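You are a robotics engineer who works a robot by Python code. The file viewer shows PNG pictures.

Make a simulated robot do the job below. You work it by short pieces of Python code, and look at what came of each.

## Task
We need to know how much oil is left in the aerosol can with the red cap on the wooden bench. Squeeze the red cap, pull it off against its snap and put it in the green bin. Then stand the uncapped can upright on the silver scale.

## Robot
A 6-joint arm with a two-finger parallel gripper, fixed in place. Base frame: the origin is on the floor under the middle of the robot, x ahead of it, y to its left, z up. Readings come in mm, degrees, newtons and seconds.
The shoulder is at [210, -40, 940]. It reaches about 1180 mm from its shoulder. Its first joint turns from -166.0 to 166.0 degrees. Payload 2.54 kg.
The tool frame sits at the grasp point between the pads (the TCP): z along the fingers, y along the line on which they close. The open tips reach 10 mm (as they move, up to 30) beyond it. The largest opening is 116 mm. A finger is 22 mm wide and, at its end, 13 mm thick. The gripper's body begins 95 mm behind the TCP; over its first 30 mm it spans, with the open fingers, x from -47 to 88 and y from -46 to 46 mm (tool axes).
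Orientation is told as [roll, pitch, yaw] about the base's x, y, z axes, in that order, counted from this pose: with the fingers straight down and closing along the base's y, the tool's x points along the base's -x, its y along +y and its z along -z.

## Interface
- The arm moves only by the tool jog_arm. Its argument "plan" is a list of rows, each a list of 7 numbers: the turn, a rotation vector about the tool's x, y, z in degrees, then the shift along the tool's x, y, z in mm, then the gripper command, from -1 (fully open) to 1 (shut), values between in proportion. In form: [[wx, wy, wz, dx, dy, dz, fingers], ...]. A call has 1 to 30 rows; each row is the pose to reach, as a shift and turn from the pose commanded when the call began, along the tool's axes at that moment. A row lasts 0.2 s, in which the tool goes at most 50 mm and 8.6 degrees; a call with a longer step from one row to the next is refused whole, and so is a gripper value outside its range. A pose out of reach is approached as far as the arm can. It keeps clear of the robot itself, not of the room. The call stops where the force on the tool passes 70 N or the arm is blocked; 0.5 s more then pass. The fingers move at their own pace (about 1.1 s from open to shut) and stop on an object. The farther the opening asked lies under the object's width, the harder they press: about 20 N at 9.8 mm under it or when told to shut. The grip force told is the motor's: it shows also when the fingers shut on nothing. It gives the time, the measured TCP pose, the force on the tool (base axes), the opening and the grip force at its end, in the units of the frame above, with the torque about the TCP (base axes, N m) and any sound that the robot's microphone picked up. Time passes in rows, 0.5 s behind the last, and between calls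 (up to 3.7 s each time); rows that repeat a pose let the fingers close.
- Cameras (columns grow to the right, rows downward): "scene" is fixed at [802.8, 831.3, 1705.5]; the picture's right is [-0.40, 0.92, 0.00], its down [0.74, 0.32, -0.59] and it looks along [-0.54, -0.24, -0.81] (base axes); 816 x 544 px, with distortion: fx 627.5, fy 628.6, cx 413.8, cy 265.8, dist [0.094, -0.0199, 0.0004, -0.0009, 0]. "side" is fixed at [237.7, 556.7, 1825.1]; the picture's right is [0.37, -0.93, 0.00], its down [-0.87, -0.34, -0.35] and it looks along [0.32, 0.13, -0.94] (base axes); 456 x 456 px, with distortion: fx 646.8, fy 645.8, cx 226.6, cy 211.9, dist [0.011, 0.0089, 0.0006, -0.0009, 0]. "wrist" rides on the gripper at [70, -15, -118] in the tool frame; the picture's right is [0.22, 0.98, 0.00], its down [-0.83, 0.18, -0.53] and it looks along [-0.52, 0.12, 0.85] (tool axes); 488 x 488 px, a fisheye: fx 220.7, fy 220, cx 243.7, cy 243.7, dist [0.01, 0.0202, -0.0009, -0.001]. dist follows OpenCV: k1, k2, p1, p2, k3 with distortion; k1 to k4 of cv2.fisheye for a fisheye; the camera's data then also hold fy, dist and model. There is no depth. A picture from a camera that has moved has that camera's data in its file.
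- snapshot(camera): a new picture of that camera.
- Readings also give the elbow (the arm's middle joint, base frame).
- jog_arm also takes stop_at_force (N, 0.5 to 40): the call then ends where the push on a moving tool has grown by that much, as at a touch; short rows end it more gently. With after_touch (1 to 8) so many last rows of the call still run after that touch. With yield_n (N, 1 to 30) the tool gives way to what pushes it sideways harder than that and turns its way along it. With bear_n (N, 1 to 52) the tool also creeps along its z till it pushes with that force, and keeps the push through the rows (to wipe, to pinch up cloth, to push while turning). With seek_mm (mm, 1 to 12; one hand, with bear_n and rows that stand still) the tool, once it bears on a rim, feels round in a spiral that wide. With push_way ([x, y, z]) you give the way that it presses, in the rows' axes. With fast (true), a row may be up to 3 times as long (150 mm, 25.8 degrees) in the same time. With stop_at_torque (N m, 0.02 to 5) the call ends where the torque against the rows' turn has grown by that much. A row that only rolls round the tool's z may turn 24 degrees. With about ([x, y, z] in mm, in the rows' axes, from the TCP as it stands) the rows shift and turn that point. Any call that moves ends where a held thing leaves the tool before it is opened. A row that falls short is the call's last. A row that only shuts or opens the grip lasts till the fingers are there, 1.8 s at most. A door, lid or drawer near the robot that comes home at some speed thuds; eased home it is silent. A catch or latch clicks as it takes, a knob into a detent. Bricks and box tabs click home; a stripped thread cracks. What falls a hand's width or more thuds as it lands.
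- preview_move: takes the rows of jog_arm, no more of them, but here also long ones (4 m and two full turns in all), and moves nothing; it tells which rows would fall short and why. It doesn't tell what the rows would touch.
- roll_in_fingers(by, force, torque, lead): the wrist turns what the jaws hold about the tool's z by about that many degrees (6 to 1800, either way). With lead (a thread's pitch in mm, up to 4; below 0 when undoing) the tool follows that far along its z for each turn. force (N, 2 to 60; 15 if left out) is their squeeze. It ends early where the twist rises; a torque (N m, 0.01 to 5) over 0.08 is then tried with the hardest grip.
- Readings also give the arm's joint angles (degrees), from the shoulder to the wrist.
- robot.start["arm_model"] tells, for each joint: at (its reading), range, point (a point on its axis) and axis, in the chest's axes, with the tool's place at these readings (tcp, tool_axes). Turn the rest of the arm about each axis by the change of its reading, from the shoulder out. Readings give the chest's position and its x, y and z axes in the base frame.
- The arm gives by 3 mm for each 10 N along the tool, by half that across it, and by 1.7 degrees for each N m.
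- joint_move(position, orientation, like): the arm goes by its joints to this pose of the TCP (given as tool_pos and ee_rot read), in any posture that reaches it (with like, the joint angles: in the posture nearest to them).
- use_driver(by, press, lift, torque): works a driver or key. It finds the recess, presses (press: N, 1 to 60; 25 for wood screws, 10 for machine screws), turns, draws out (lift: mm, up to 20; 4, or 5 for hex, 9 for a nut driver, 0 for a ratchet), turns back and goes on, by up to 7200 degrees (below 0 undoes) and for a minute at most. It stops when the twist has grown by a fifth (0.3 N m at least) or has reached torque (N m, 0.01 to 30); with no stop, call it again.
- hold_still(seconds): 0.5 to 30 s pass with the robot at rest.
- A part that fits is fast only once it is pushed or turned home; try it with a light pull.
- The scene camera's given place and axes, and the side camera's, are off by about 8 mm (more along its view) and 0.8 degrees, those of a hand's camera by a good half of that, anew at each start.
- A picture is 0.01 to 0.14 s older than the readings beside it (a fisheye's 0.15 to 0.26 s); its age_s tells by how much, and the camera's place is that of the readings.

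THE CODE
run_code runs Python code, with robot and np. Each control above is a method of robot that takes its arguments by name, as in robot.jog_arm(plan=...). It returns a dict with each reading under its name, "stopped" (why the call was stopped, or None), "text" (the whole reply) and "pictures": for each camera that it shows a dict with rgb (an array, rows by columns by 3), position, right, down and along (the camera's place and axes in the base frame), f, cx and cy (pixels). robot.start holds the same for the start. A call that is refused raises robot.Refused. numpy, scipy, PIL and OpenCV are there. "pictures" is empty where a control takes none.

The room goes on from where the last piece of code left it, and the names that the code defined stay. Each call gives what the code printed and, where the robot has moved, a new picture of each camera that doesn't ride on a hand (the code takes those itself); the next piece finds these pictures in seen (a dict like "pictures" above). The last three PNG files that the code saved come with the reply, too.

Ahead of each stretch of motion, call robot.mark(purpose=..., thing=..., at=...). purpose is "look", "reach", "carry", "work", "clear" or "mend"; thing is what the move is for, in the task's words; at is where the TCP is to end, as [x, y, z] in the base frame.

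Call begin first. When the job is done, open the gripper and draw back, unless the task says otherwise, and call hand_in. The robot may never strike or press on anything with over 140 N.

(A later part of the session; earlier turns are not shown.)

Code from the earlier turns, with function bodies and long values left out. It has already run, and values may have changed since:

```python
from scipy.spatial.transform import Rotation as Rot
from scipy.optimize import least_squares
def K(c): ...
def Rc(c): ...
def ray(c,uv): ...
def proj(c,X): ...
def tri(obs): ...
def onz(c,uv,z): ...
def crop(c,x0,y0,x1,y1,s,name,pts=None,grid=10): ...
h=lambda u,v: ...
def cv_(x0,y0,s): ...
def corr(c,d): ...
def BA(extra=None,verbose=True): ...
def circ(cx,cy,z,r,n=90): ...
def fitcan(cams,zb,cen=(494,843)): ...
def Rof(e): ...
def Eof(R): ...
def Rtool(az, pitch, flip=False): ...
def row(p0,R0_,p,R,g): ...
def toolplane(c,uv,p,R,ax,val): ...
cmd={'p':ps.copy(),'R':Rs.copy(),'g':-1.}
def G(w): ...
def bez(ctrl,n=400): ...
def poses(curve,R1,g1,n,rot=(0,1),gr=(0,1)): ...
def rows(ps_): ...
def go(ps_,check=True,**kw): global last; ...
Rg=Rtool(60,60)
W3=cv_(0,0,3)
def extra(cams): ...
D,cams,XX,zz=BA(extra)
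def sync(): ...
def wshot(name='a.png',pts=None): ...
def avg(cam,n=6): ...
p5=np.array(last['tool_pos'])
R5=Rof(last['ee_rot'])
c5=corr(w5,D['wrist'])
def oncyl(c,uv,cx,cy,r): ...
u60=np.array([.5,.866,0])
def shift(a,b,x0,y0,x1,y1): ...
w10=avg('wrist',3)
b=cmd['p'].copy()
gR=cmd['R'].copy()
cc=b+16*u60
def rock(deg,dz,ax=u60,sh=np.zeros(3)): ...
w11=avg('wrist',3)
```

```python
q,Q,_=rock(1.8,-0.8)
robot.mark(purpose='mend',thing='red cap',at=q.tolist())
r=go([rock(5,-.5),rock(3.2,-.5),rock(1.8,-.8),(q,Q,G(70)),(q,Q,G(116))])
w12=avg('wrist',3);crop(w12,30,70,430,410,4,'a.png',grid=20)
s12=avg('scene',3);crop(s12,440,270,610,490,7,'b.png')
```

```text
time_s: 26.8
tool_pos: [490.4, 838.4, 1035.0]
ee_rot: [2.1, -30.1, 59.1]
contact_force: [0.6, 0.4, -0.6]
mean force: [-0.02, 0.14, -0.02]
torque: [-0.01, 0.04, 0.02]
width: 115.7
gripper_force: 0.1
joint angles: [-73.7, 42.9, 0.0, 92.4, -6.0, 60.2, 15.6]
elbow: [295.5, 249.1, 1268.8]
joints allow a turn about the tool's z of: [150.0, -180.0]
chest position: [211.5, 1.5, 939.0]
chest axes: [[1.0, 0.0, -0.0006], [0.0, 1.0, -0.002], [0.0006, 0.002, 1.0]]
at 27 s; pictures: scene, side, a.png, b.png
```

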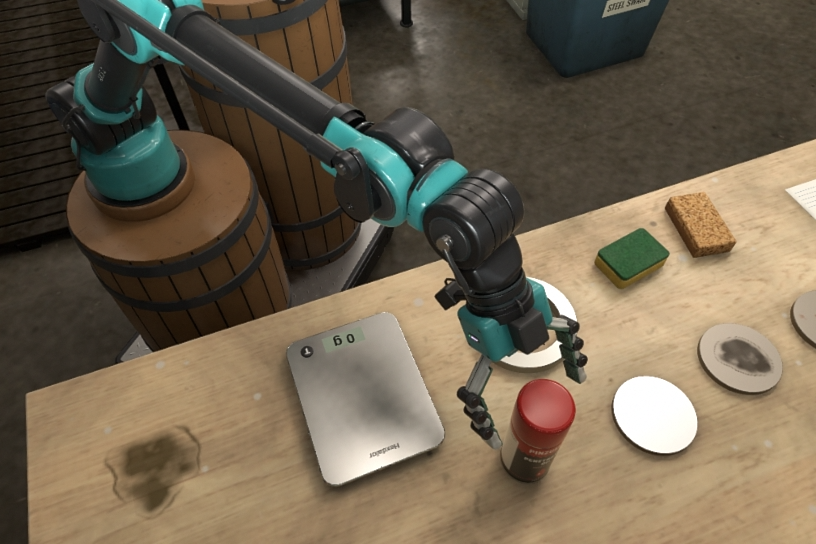

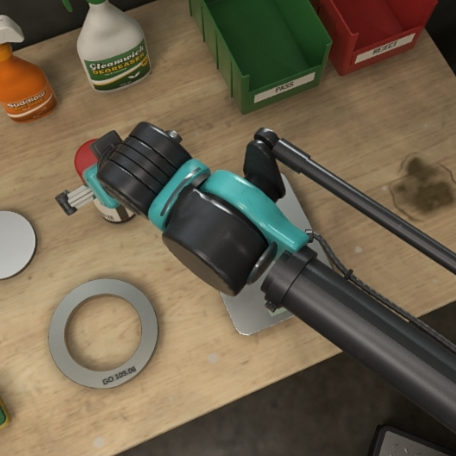

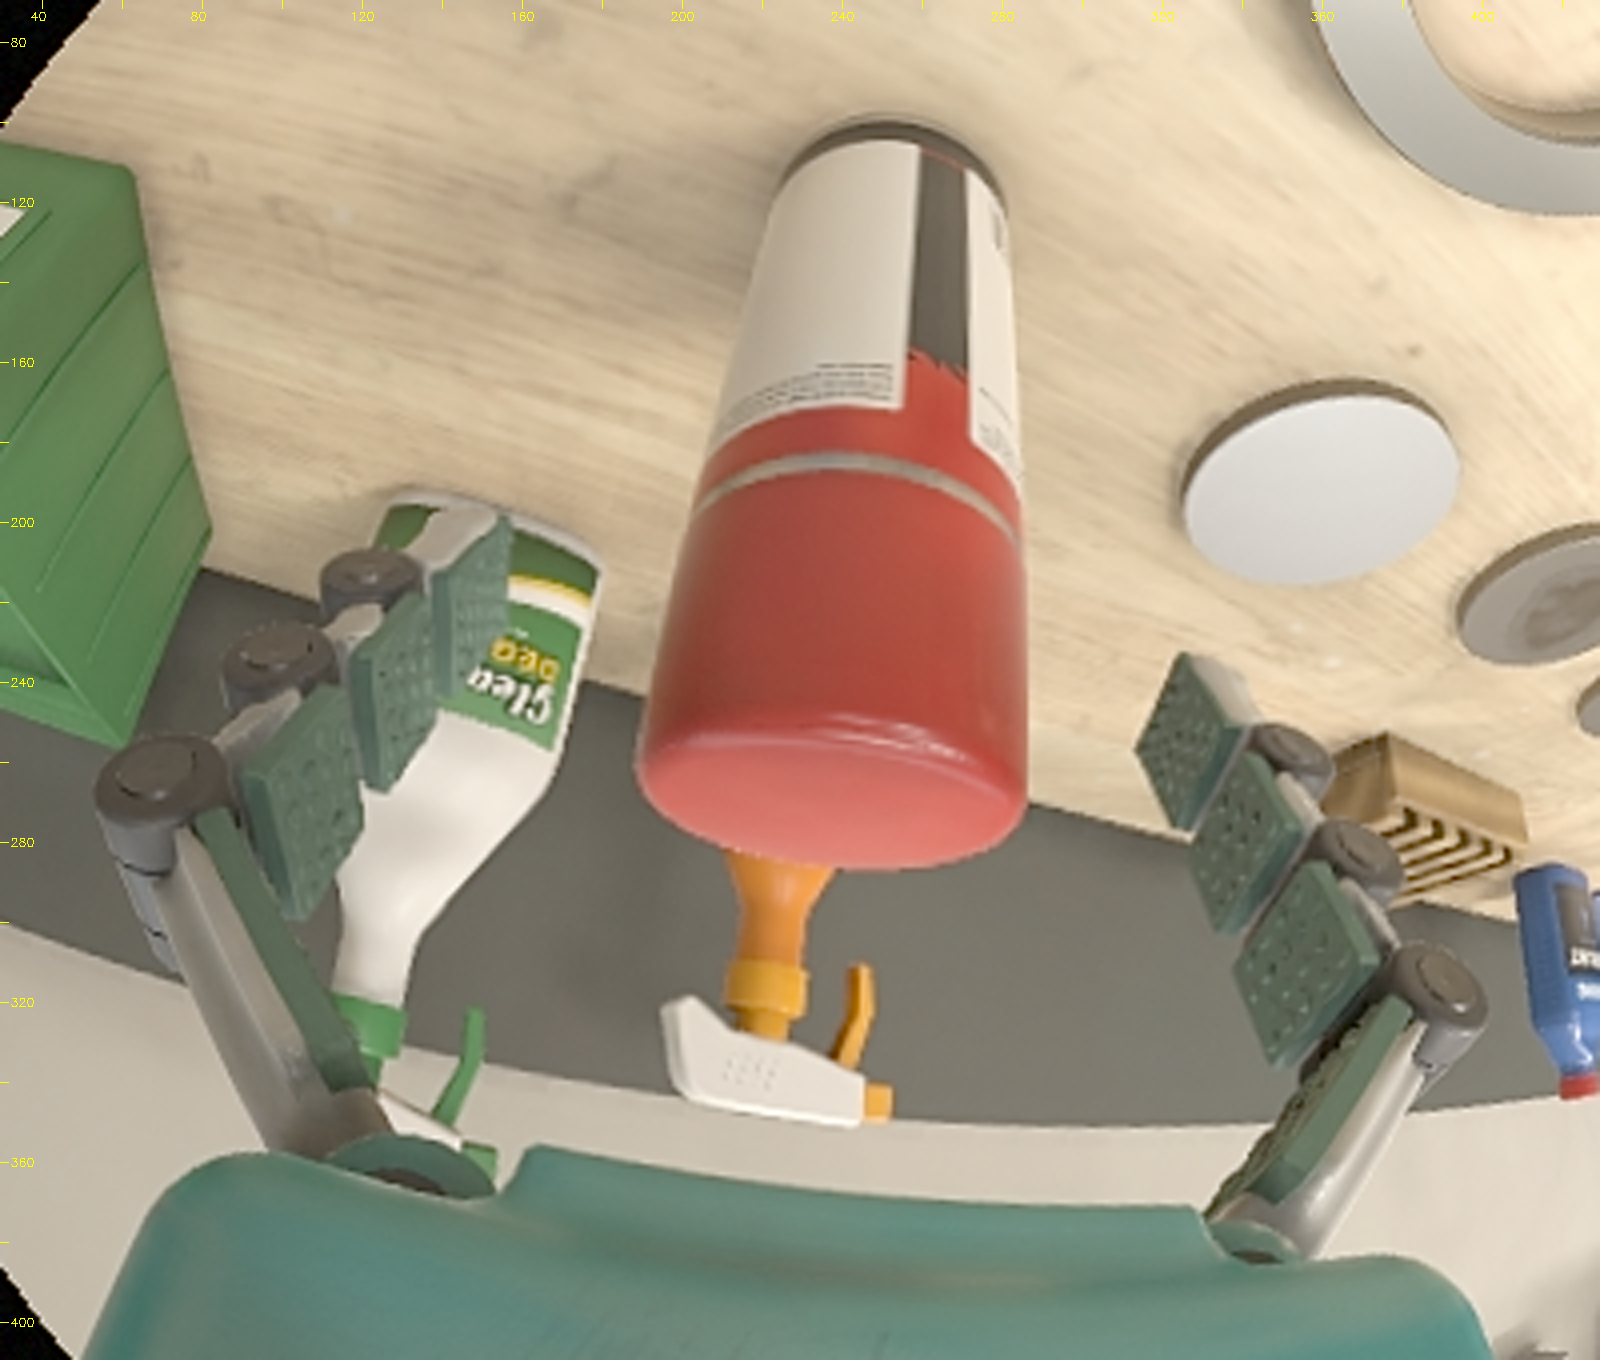

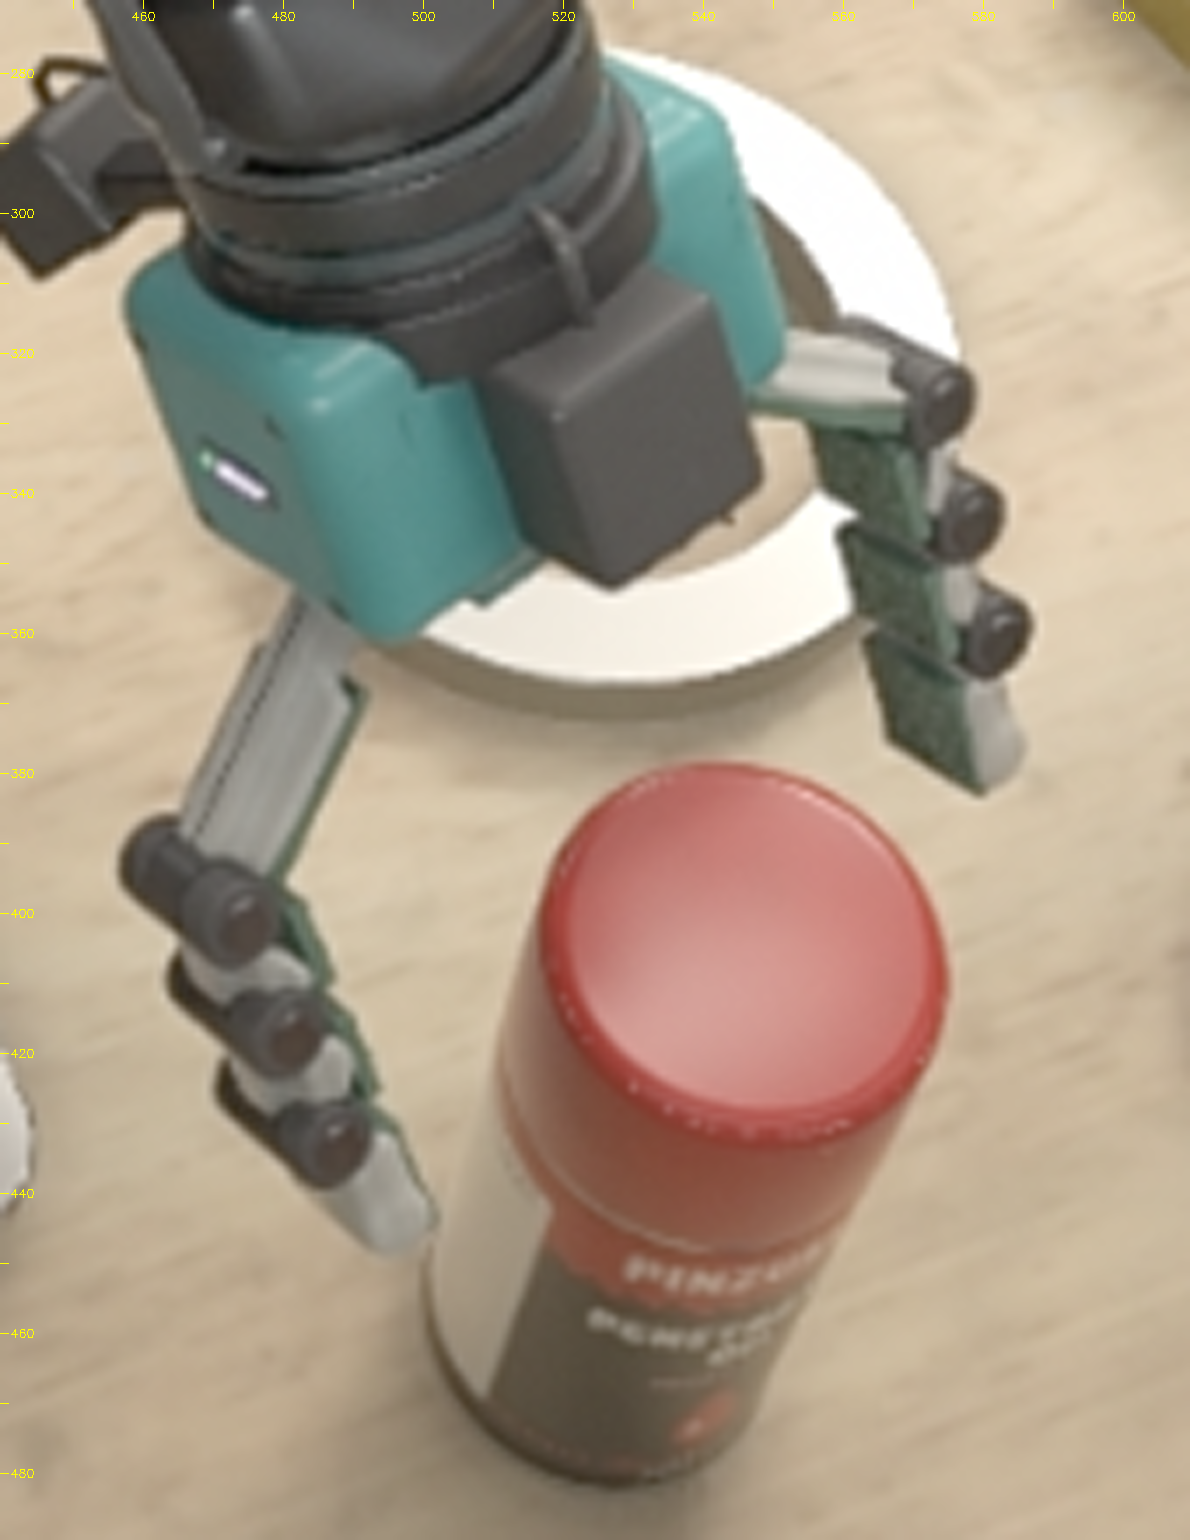

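```python
for p in [(450,800),(455,995),(990,900),(985,1085)]: print(toolplane(c5,W3(*p),p5,R5,0,9))
S7=cv_(440,270,7)
top=onz(cams['sc'],S7(745,945),1052.5);print(top)
sync()
top=np.array([496.3,852.2,1053])
deep=top-Rg@np.array([-4,0,-71.]);print(deep)
robot.mark(purpose='mend',thing='red cap',at=deep.tolist())
r=go(poses(bez([cmd['p'],deep-25*Rg[:,2],deep]),Rg,-1,7))
w13=avg('wrist',3);crop(w13,30,20,430,410,4,'a.png',grid=20)
s13=avg('scene',3);crop(s13,450,320,620,510,7,'b.png')
```

```text
[  9.   -38.27 -54.7 ]
[  9.   -27.98 -84.26]
[  9.    40.18 -56.73]
[  9.    30.16 -87.84]
[ 496.11  850.56 1052.5 ]
[512.32 879.94 989.51]
time_s: 28.5
tool_pos: [512.0, 881.0, 990.5]
ee_rot: [-0.5, -29.9, 60.3]
contact_force: [1.1, 0.1, 0.9]
torque: [0.0, -0.02, -0.02]
width: 115.7
gripper_force: 0.0
joint angles: [-73.5, 52.3, 0.0, 91.2, -7.9, 60.9, 15.3]
elbow: [309.1, 296.7, 1213.5]
joints allow a turn about the tool's z of: [150.0, -180.0]
chest position: [211.5, 1.9, 939.0]
chest axes: [[1.0, 0.0, -0.0007], [0.0, 1.0, -0.0024], [0.0007, 0.0024, 1.0]]
at 29 s; pictures: scene, side, a.png, b.png
```

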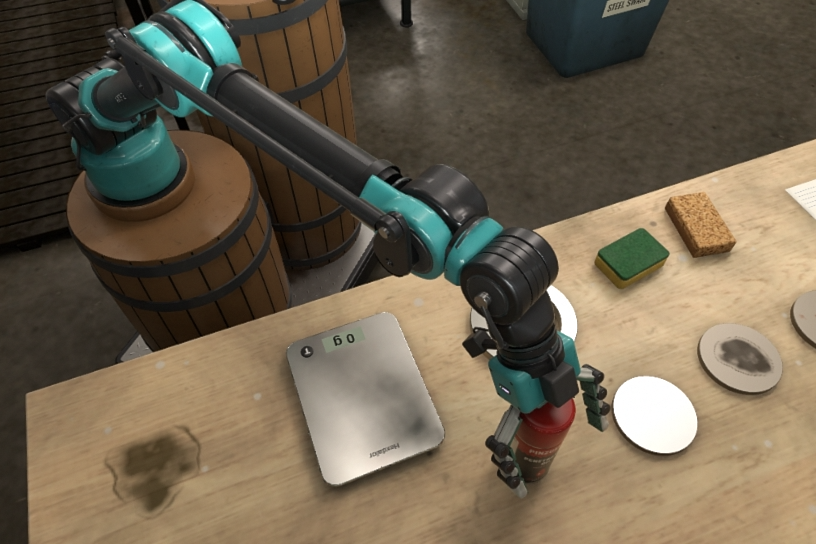

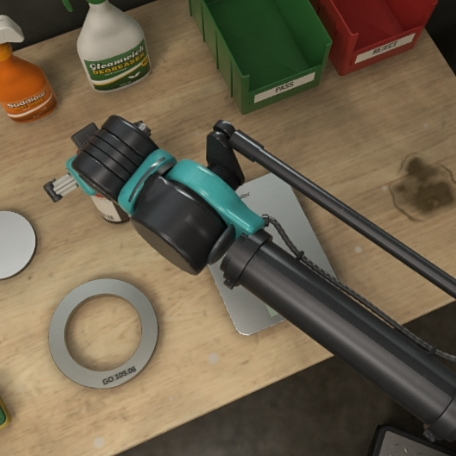

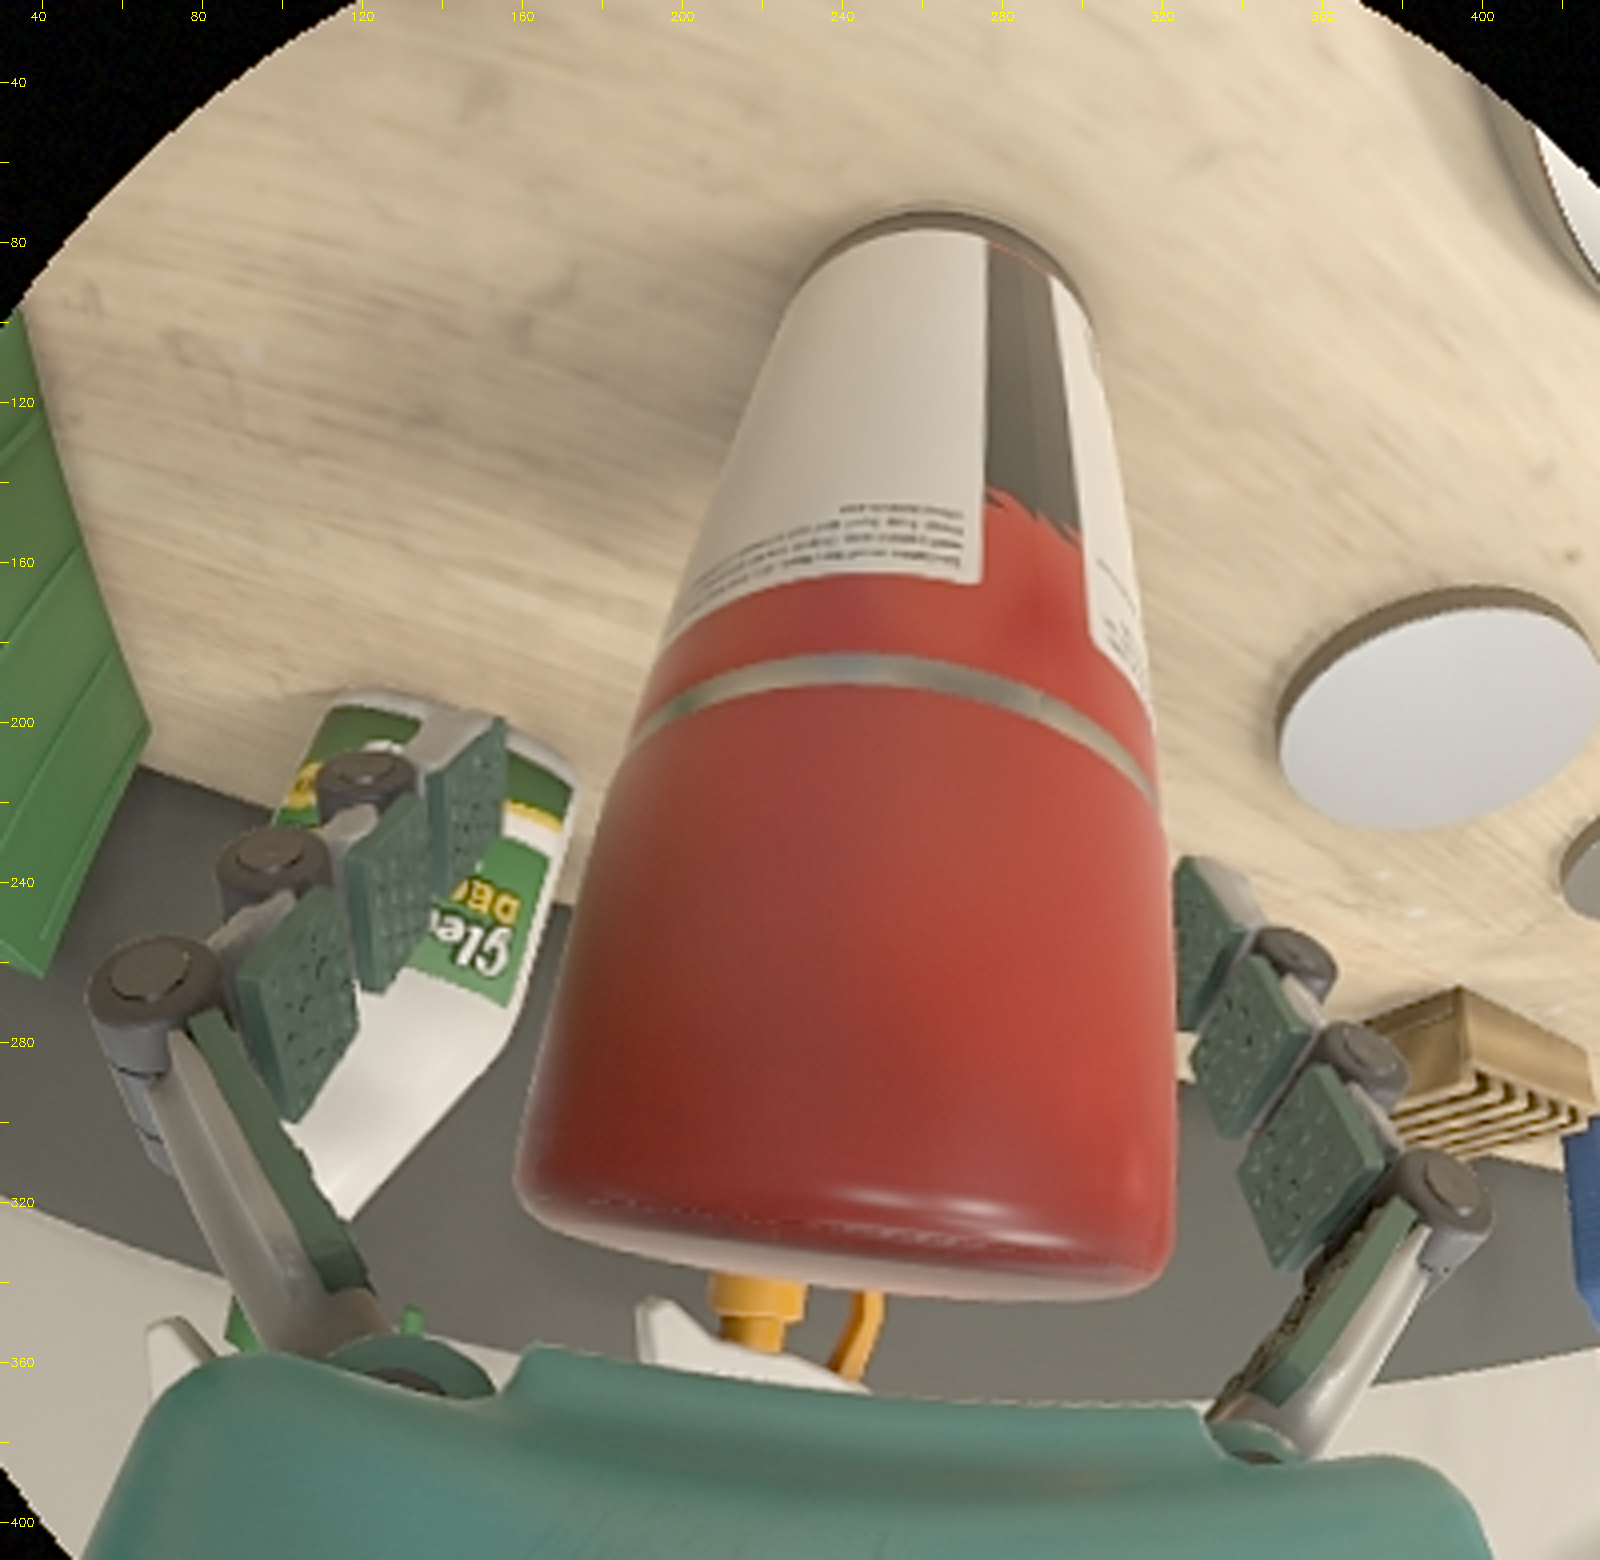

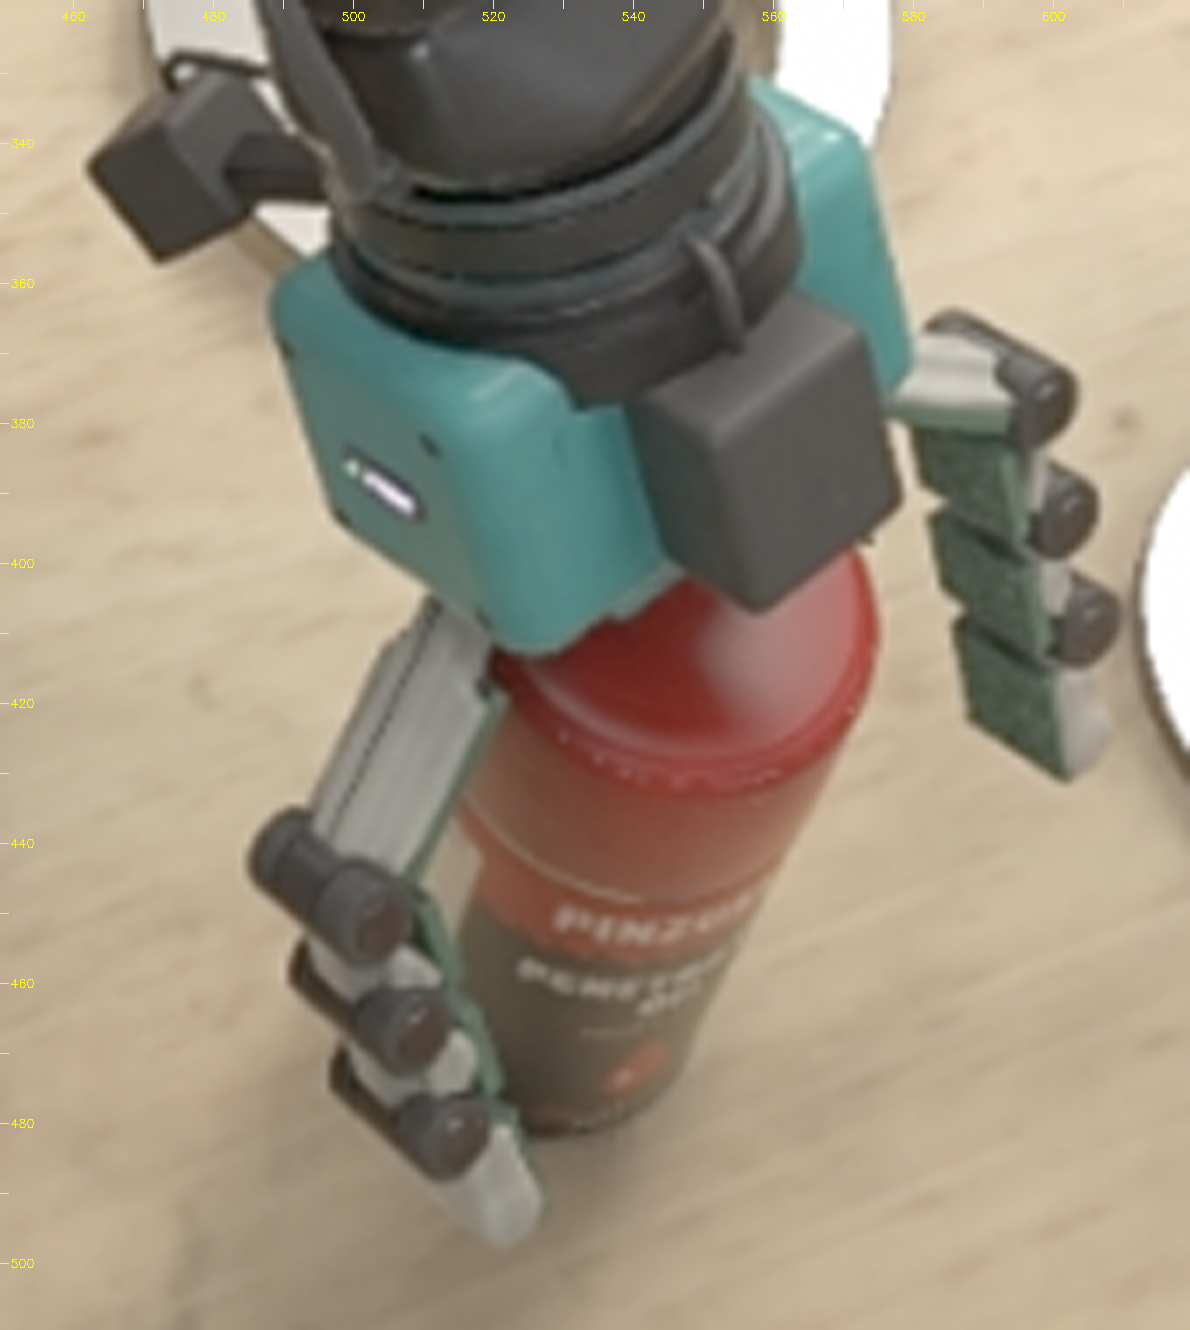

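```python
sync();pp,RR=cmd['p'].copy(),cmd['R'].copy();c13=corr(w13,D['wrist']);U=cv_(30,20,4)
def axisfit(c,uvs,r_=32.6,x0=(496,851)):
    def res(x):
        o=[]
        for p in uvs:
            d=ray(c,p);n=np.array([-d[1],d[0]])/np.hypot(d[0],d[1]);o.append(abs(n@(x-c['position'][:2]))-r_)
        return o
    s=least_squares(res,x0);return s.x,s.fun
ax,e=axisfit(c13,[U(*p) for p in [(522,1130),(566,920),(622,750),(700,550),(1177,1150),(1172,930),(1150,700),(1120,480)]]);print(ax,e)
print('seam',oncyl(c13,U(860,685),*ax,32.6),'top of wall',oncyl(c13,U(860,1215),*ax,32.6),'rim',oncyl(c13,U(860,1262),*ax,29.5))
print('top in tool',RR.T@(np.array([*ax,1053])-pp))
for x in (18,22,26): print(toolplane(c13,U(530,1345),pp,RR,0,x),toolplane(c13,U(1198,1405),pp,RR,0,x))
```

```text
[496.87 854.28] [-0.3   0.68  0.29 -0.68  0.11  0.18 -0.18 -0.14]
seam [ 488.92  822.66 1007.49] top of wall [ 484.17  824.25 1051.23] rim [ 484.87  827.33 1054.02]
top in tool [ -4.53  -0.7  -69.49]
[ 18.   -23.83 -93.79] [ 18.    20.96 -93.83]
[ 22.   -23.14 -95.72] [ 22.    18.17 -95.77]
[ 26.   -22.45 -97.66] [ 26.    15.37 -97.7 ]
at 29 s; pictures: none, as the robot has not moved
```

```python
top=np.array([496.6,853.5,1054]);Rd=Rtool(60,68)
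deep=top-Rd@np.array([0,0,-79.]);print(deep)
robot.mark(purpose='work',thing='red cap',at=deep.tolist())
r=go(poses(bez([cmd['p'],deep]),Rd,G(96),4)+[(deep,Rd,G(80)),(deep,Rd,G(68)),(deep,Rd,1.)])
w14=avg('wrist',3);crop(w14,30,20,430,410,4,'a.png',grid=20)
s14=avg('scene',3);crop(s14,450,320,620,510,7,'b.png')
```

```text
[511.4  879.13 980.75]
time_s: 31.6
tool_pos: [513.5, 877.5, 979.9]
ee_rot: [0.1, -22.3, 60.1]
contact_force: [-0.4, 2.0, 3.3]
mean force: [-0.83, 1.1, 2.17]
torque: [0.02, -0.15, 0.01]
width: 77.6
gripper_force: 14.8
joint angles: [-72.9, 58.5, 0.0, 84.6, -5.1, 68.2, 13.9]
elbow: [320.6, 322.3, 1173.5]
joints allow a turn about the tool's z of: [150.0, -180.0]
chest position: [211.5, 1.8, 939.0]
chest axes: [[1.0, 0.0, -0.0006], [0.0, 1.0, -0.0023], [0.0006, 0.0023, 1.0]]
at 32 s; pictures: scene, side, a.png, b.png
```

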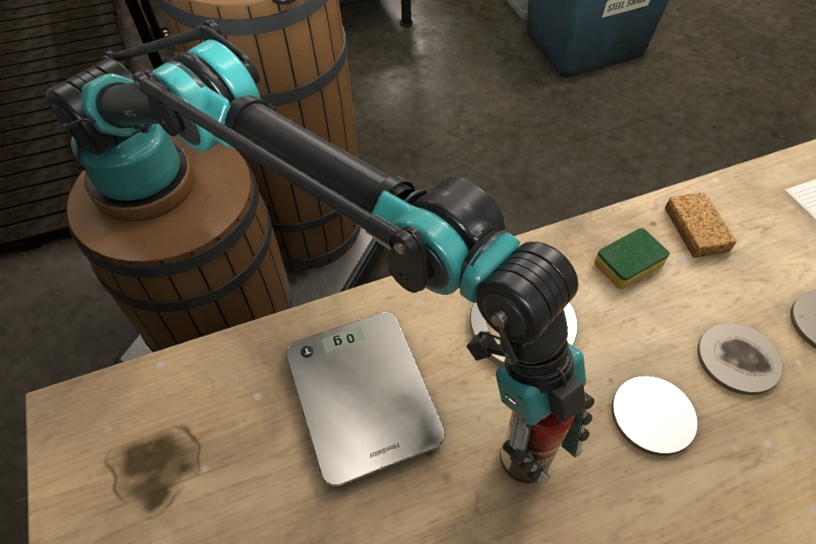

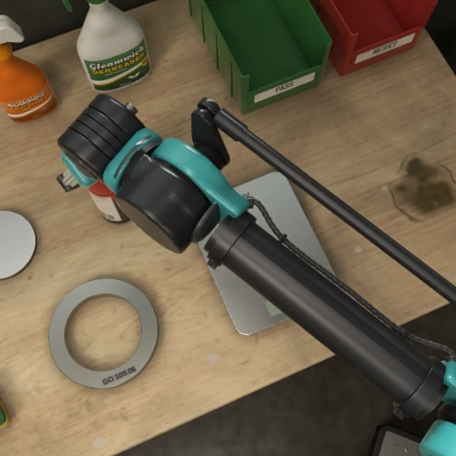

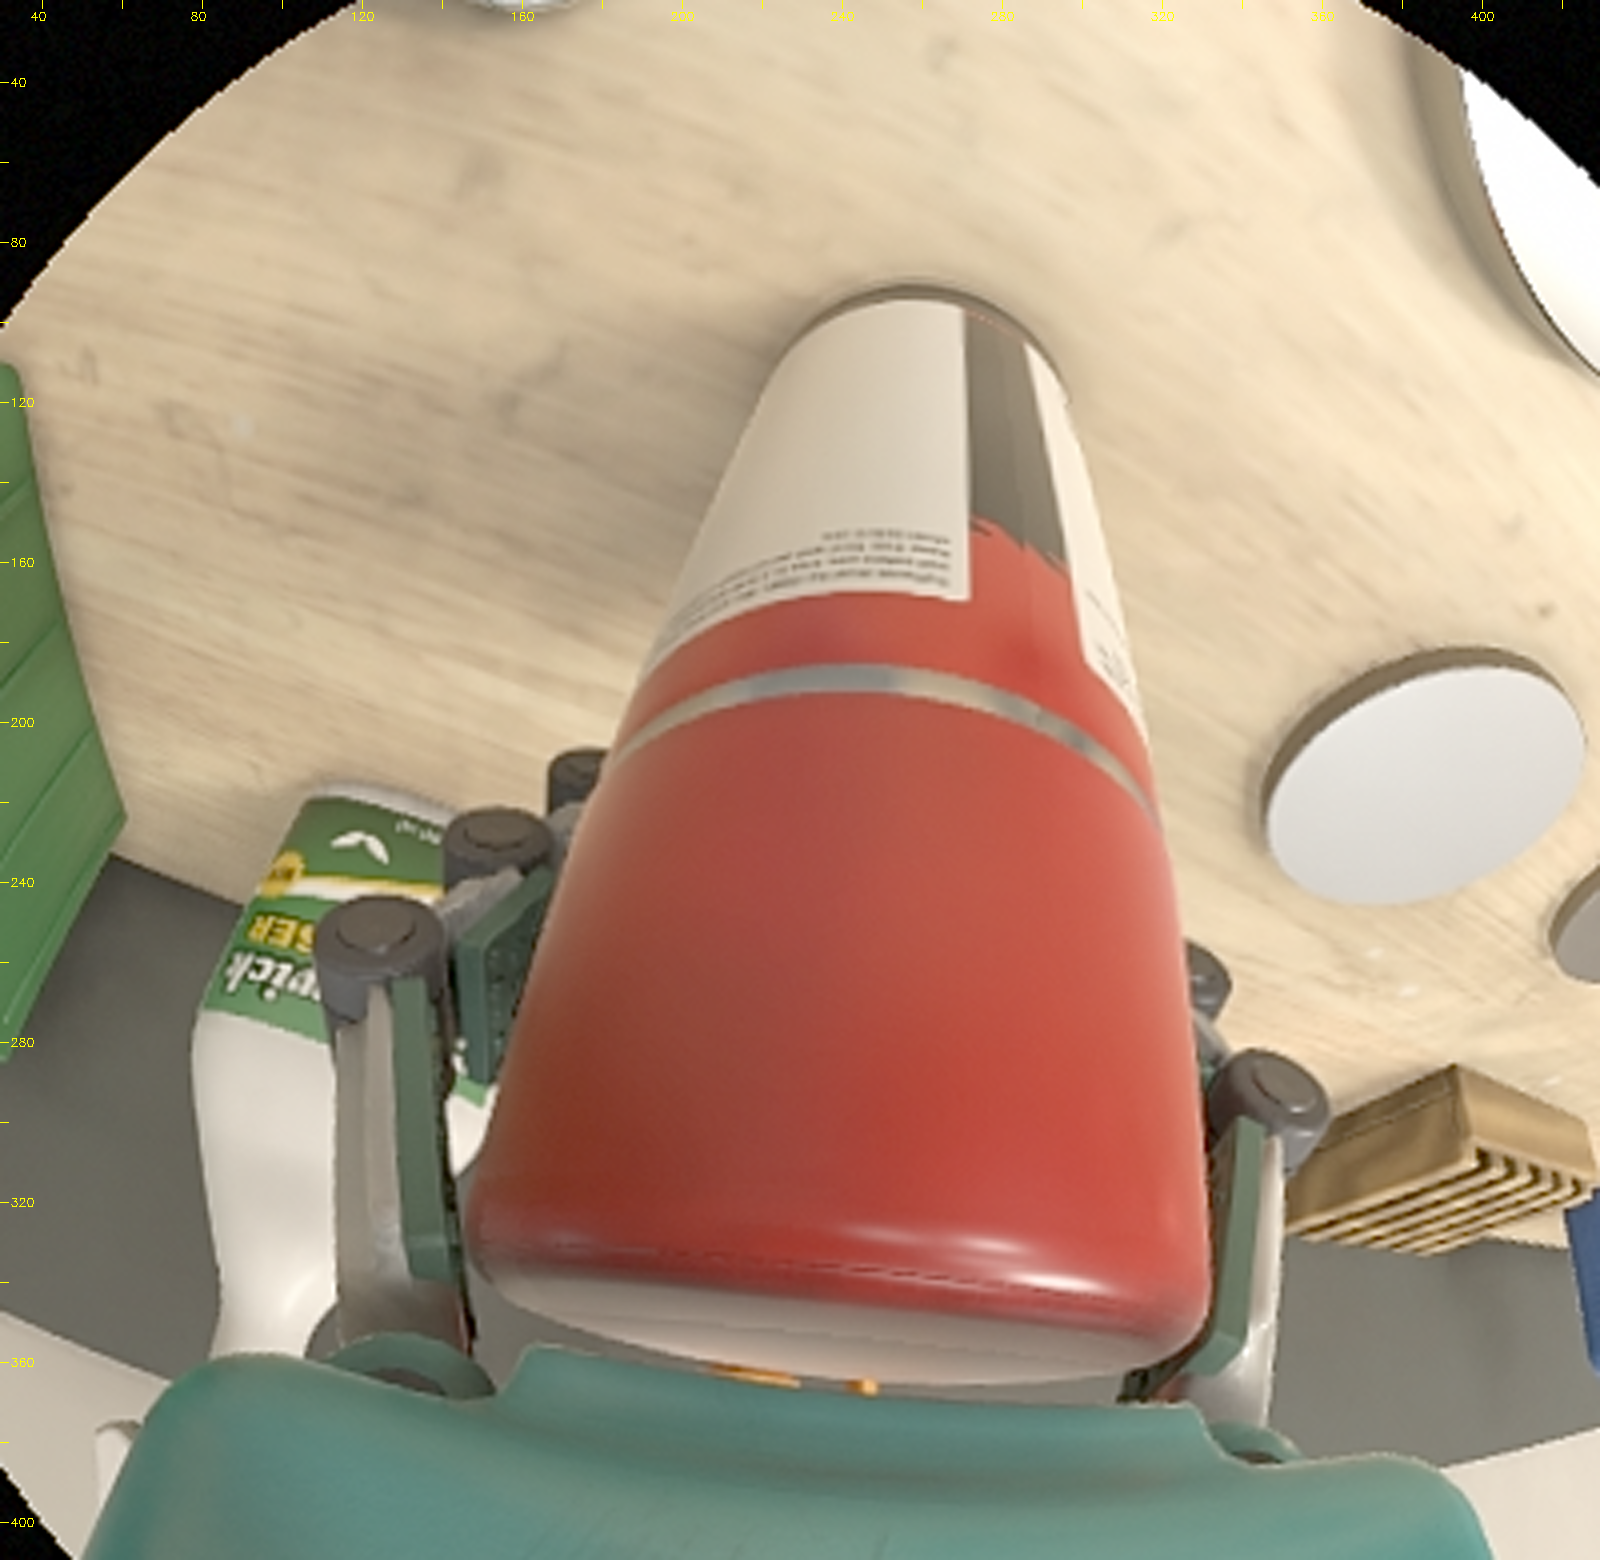

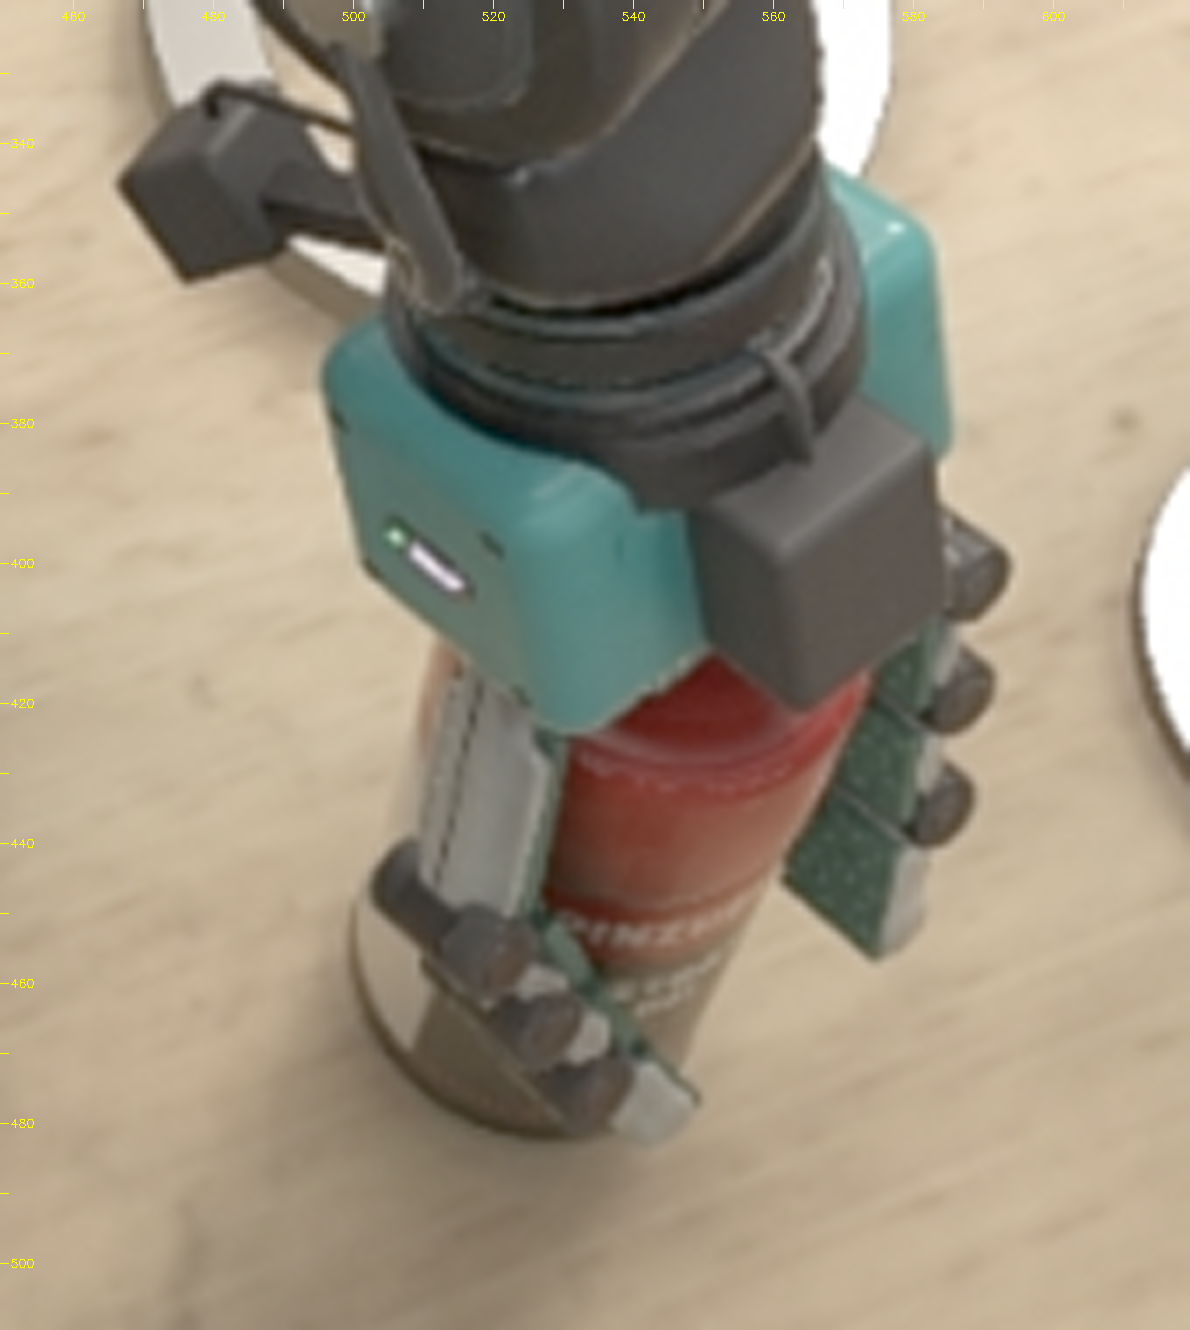

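```python
sync();pp,RR=cmd['p'].copy(),cmd['R'].copy();c14=corr(w14,D['wrist']);V=cv_(450,320,7)
print(robot.snapshot(camera='scene')['text'])
ax,e=axisfit(c14,[U(*p) for p in [(490,1120),(545,925),(610,760),(690,580),(1210,1250),(1187,960),(1150,760),(1105,540)]]);print(ax,e)
print('top in tool',RR.T@(np.array([*ax,1054])-pp))
for p in [(375,932),(497,832),(590,765),(1283,1086)]: print('hub w',toolplane(c14,U(*p),pp,RR,0,13))
for p in [(505,960),(552,1030),(600,1095),(990,575),(975,695),(955,812)]: print('hub s',toolplane(cams['sc'],V(*p),pp,RR,0,-13))
for nm,p,x in [('Rtip-',(875,960),-10.7),('Rtip+',(782,880),10.7),('Ltip-',(703,1100),-10.7),('Rmid-',(898,845),-10.7),('R3-',(912,720),-10.7)]:
    t=toolplane(cams['sc'],V(*p),pp,RR,0,x);t2=t.copy();t2[0]=10.7;X=pp+RR@t2;print(nm,t,'dist of + edge from axis',np.linalg.norm(X[:2]-ax),X[2])
```

```text
taken
[496.85 850.54] [ 0.48  0.77 -0.   -1.28 -0.45  0.17 -0.18  0.4 ]
top in tool [  1.18   1.13 -80.57]
hub w [ 13.   -51.23 -52.08]
hub w [ 13.   -45.76 -28.1 ]
hub w [ 13.   -39.71  -5.01]
hub w [ 13.    52.26 -51.71]
hub s [-13.   -52.69 -54.15]
hub s [-13.   -47.13 -31.38]
hub s [-13.   -40.96  -8.6 ]
hub s [-13.    52.3  -54.25]
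hub s [-13.    46.09 -30.13]
hub s [-13.    38.69  -6.96]
Rtip- [-10.7   19.43  16.44] dist of + edge from axis 33.53849163921185 960.6597301365047
Rtip+ [10.7  19.64 16.01] dist of + edge from axis 33.518357543187484 961.0552015730085
Ltip- [-10.7  -20.07  15.89] dist of + edge from axis 34.8675885886749 961.1089077524819
Rmid- [-10.7   27.79  -6.13] dist of + edge from axis 33.08768500160035 981.5577437802428
R3- [-10.7   34.35 -32.07] dist of + edge from axis 34.65335893631416 1005.5689643532891
at 32 s; pictures: none, as the robot has not moved
```

```python
sync();cmd['g']=1.
top=np.array([496.8,851.8,1054]);t0=cmd['R'].T@(top-cmd['p'])
L=[(cmd['p'],cmd['R'],-1.)]
n=16
for i in range(1,n+1):
    u=(1-np.cos(np.pi*i/n))/2;ph=67.7+(2-67.7)*u;az=60.1+(72.2-60.1)*np.sin(np.pi/2*min(1,u/.42))
    Rr=Rtool(az,ph)
    z0=t0[2]-32.6*np.cos(np.radians(67.7))
    tt=np.array([t0[0]+(-24-t0[0])*u,t0[1]*(1-u),z0+(-87-z0)*u+32.6*np.cos(np.radians(ph))+18*np.sin(np.pi*u)])
    L.append((top-Rr@tt,Rr,-1.))
print(L[-1][0])
robot.mark(purpose='mend',thing='red cap',at=L[-1][0].tolist())
r=go(L)
w15=avg('wrist',3);crop(w15,30,20,450,440,3,'a.png',grid=20)
s15=avg('scene',3);crop(s15,450,320,640,510,6,'b.png')
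```

```text
[ 513.17  902.79 1028.12]
time_s: 35.7
tool_pos: [511.2, 903.4, 1028.5]
ee_rot: [1.2, -87.7, 70.9]
contact_force: [0.5, -0.3, -0.7]
torque: [0.01, -0.02, -0.03]
width: 115.7
gripper_force: 0.1
joint angles: [-72.3, 44.7, 0.0, 123.2, -4.5, 2.1, 4.6]
elbow: [307.8, 260.8, 1255.3]
joints allow a turn about the tool's z of: [190.0, -200.0]
chest position: [211.5, 1.5, 939.0]
chest axes: [[1.0, 0.0, -0.0006], [0.0, 1.0, -0.0021], [0.0006, 0.0021, 1.0]]
at 36 s; pictures: scene, side, a.png, b.png
```

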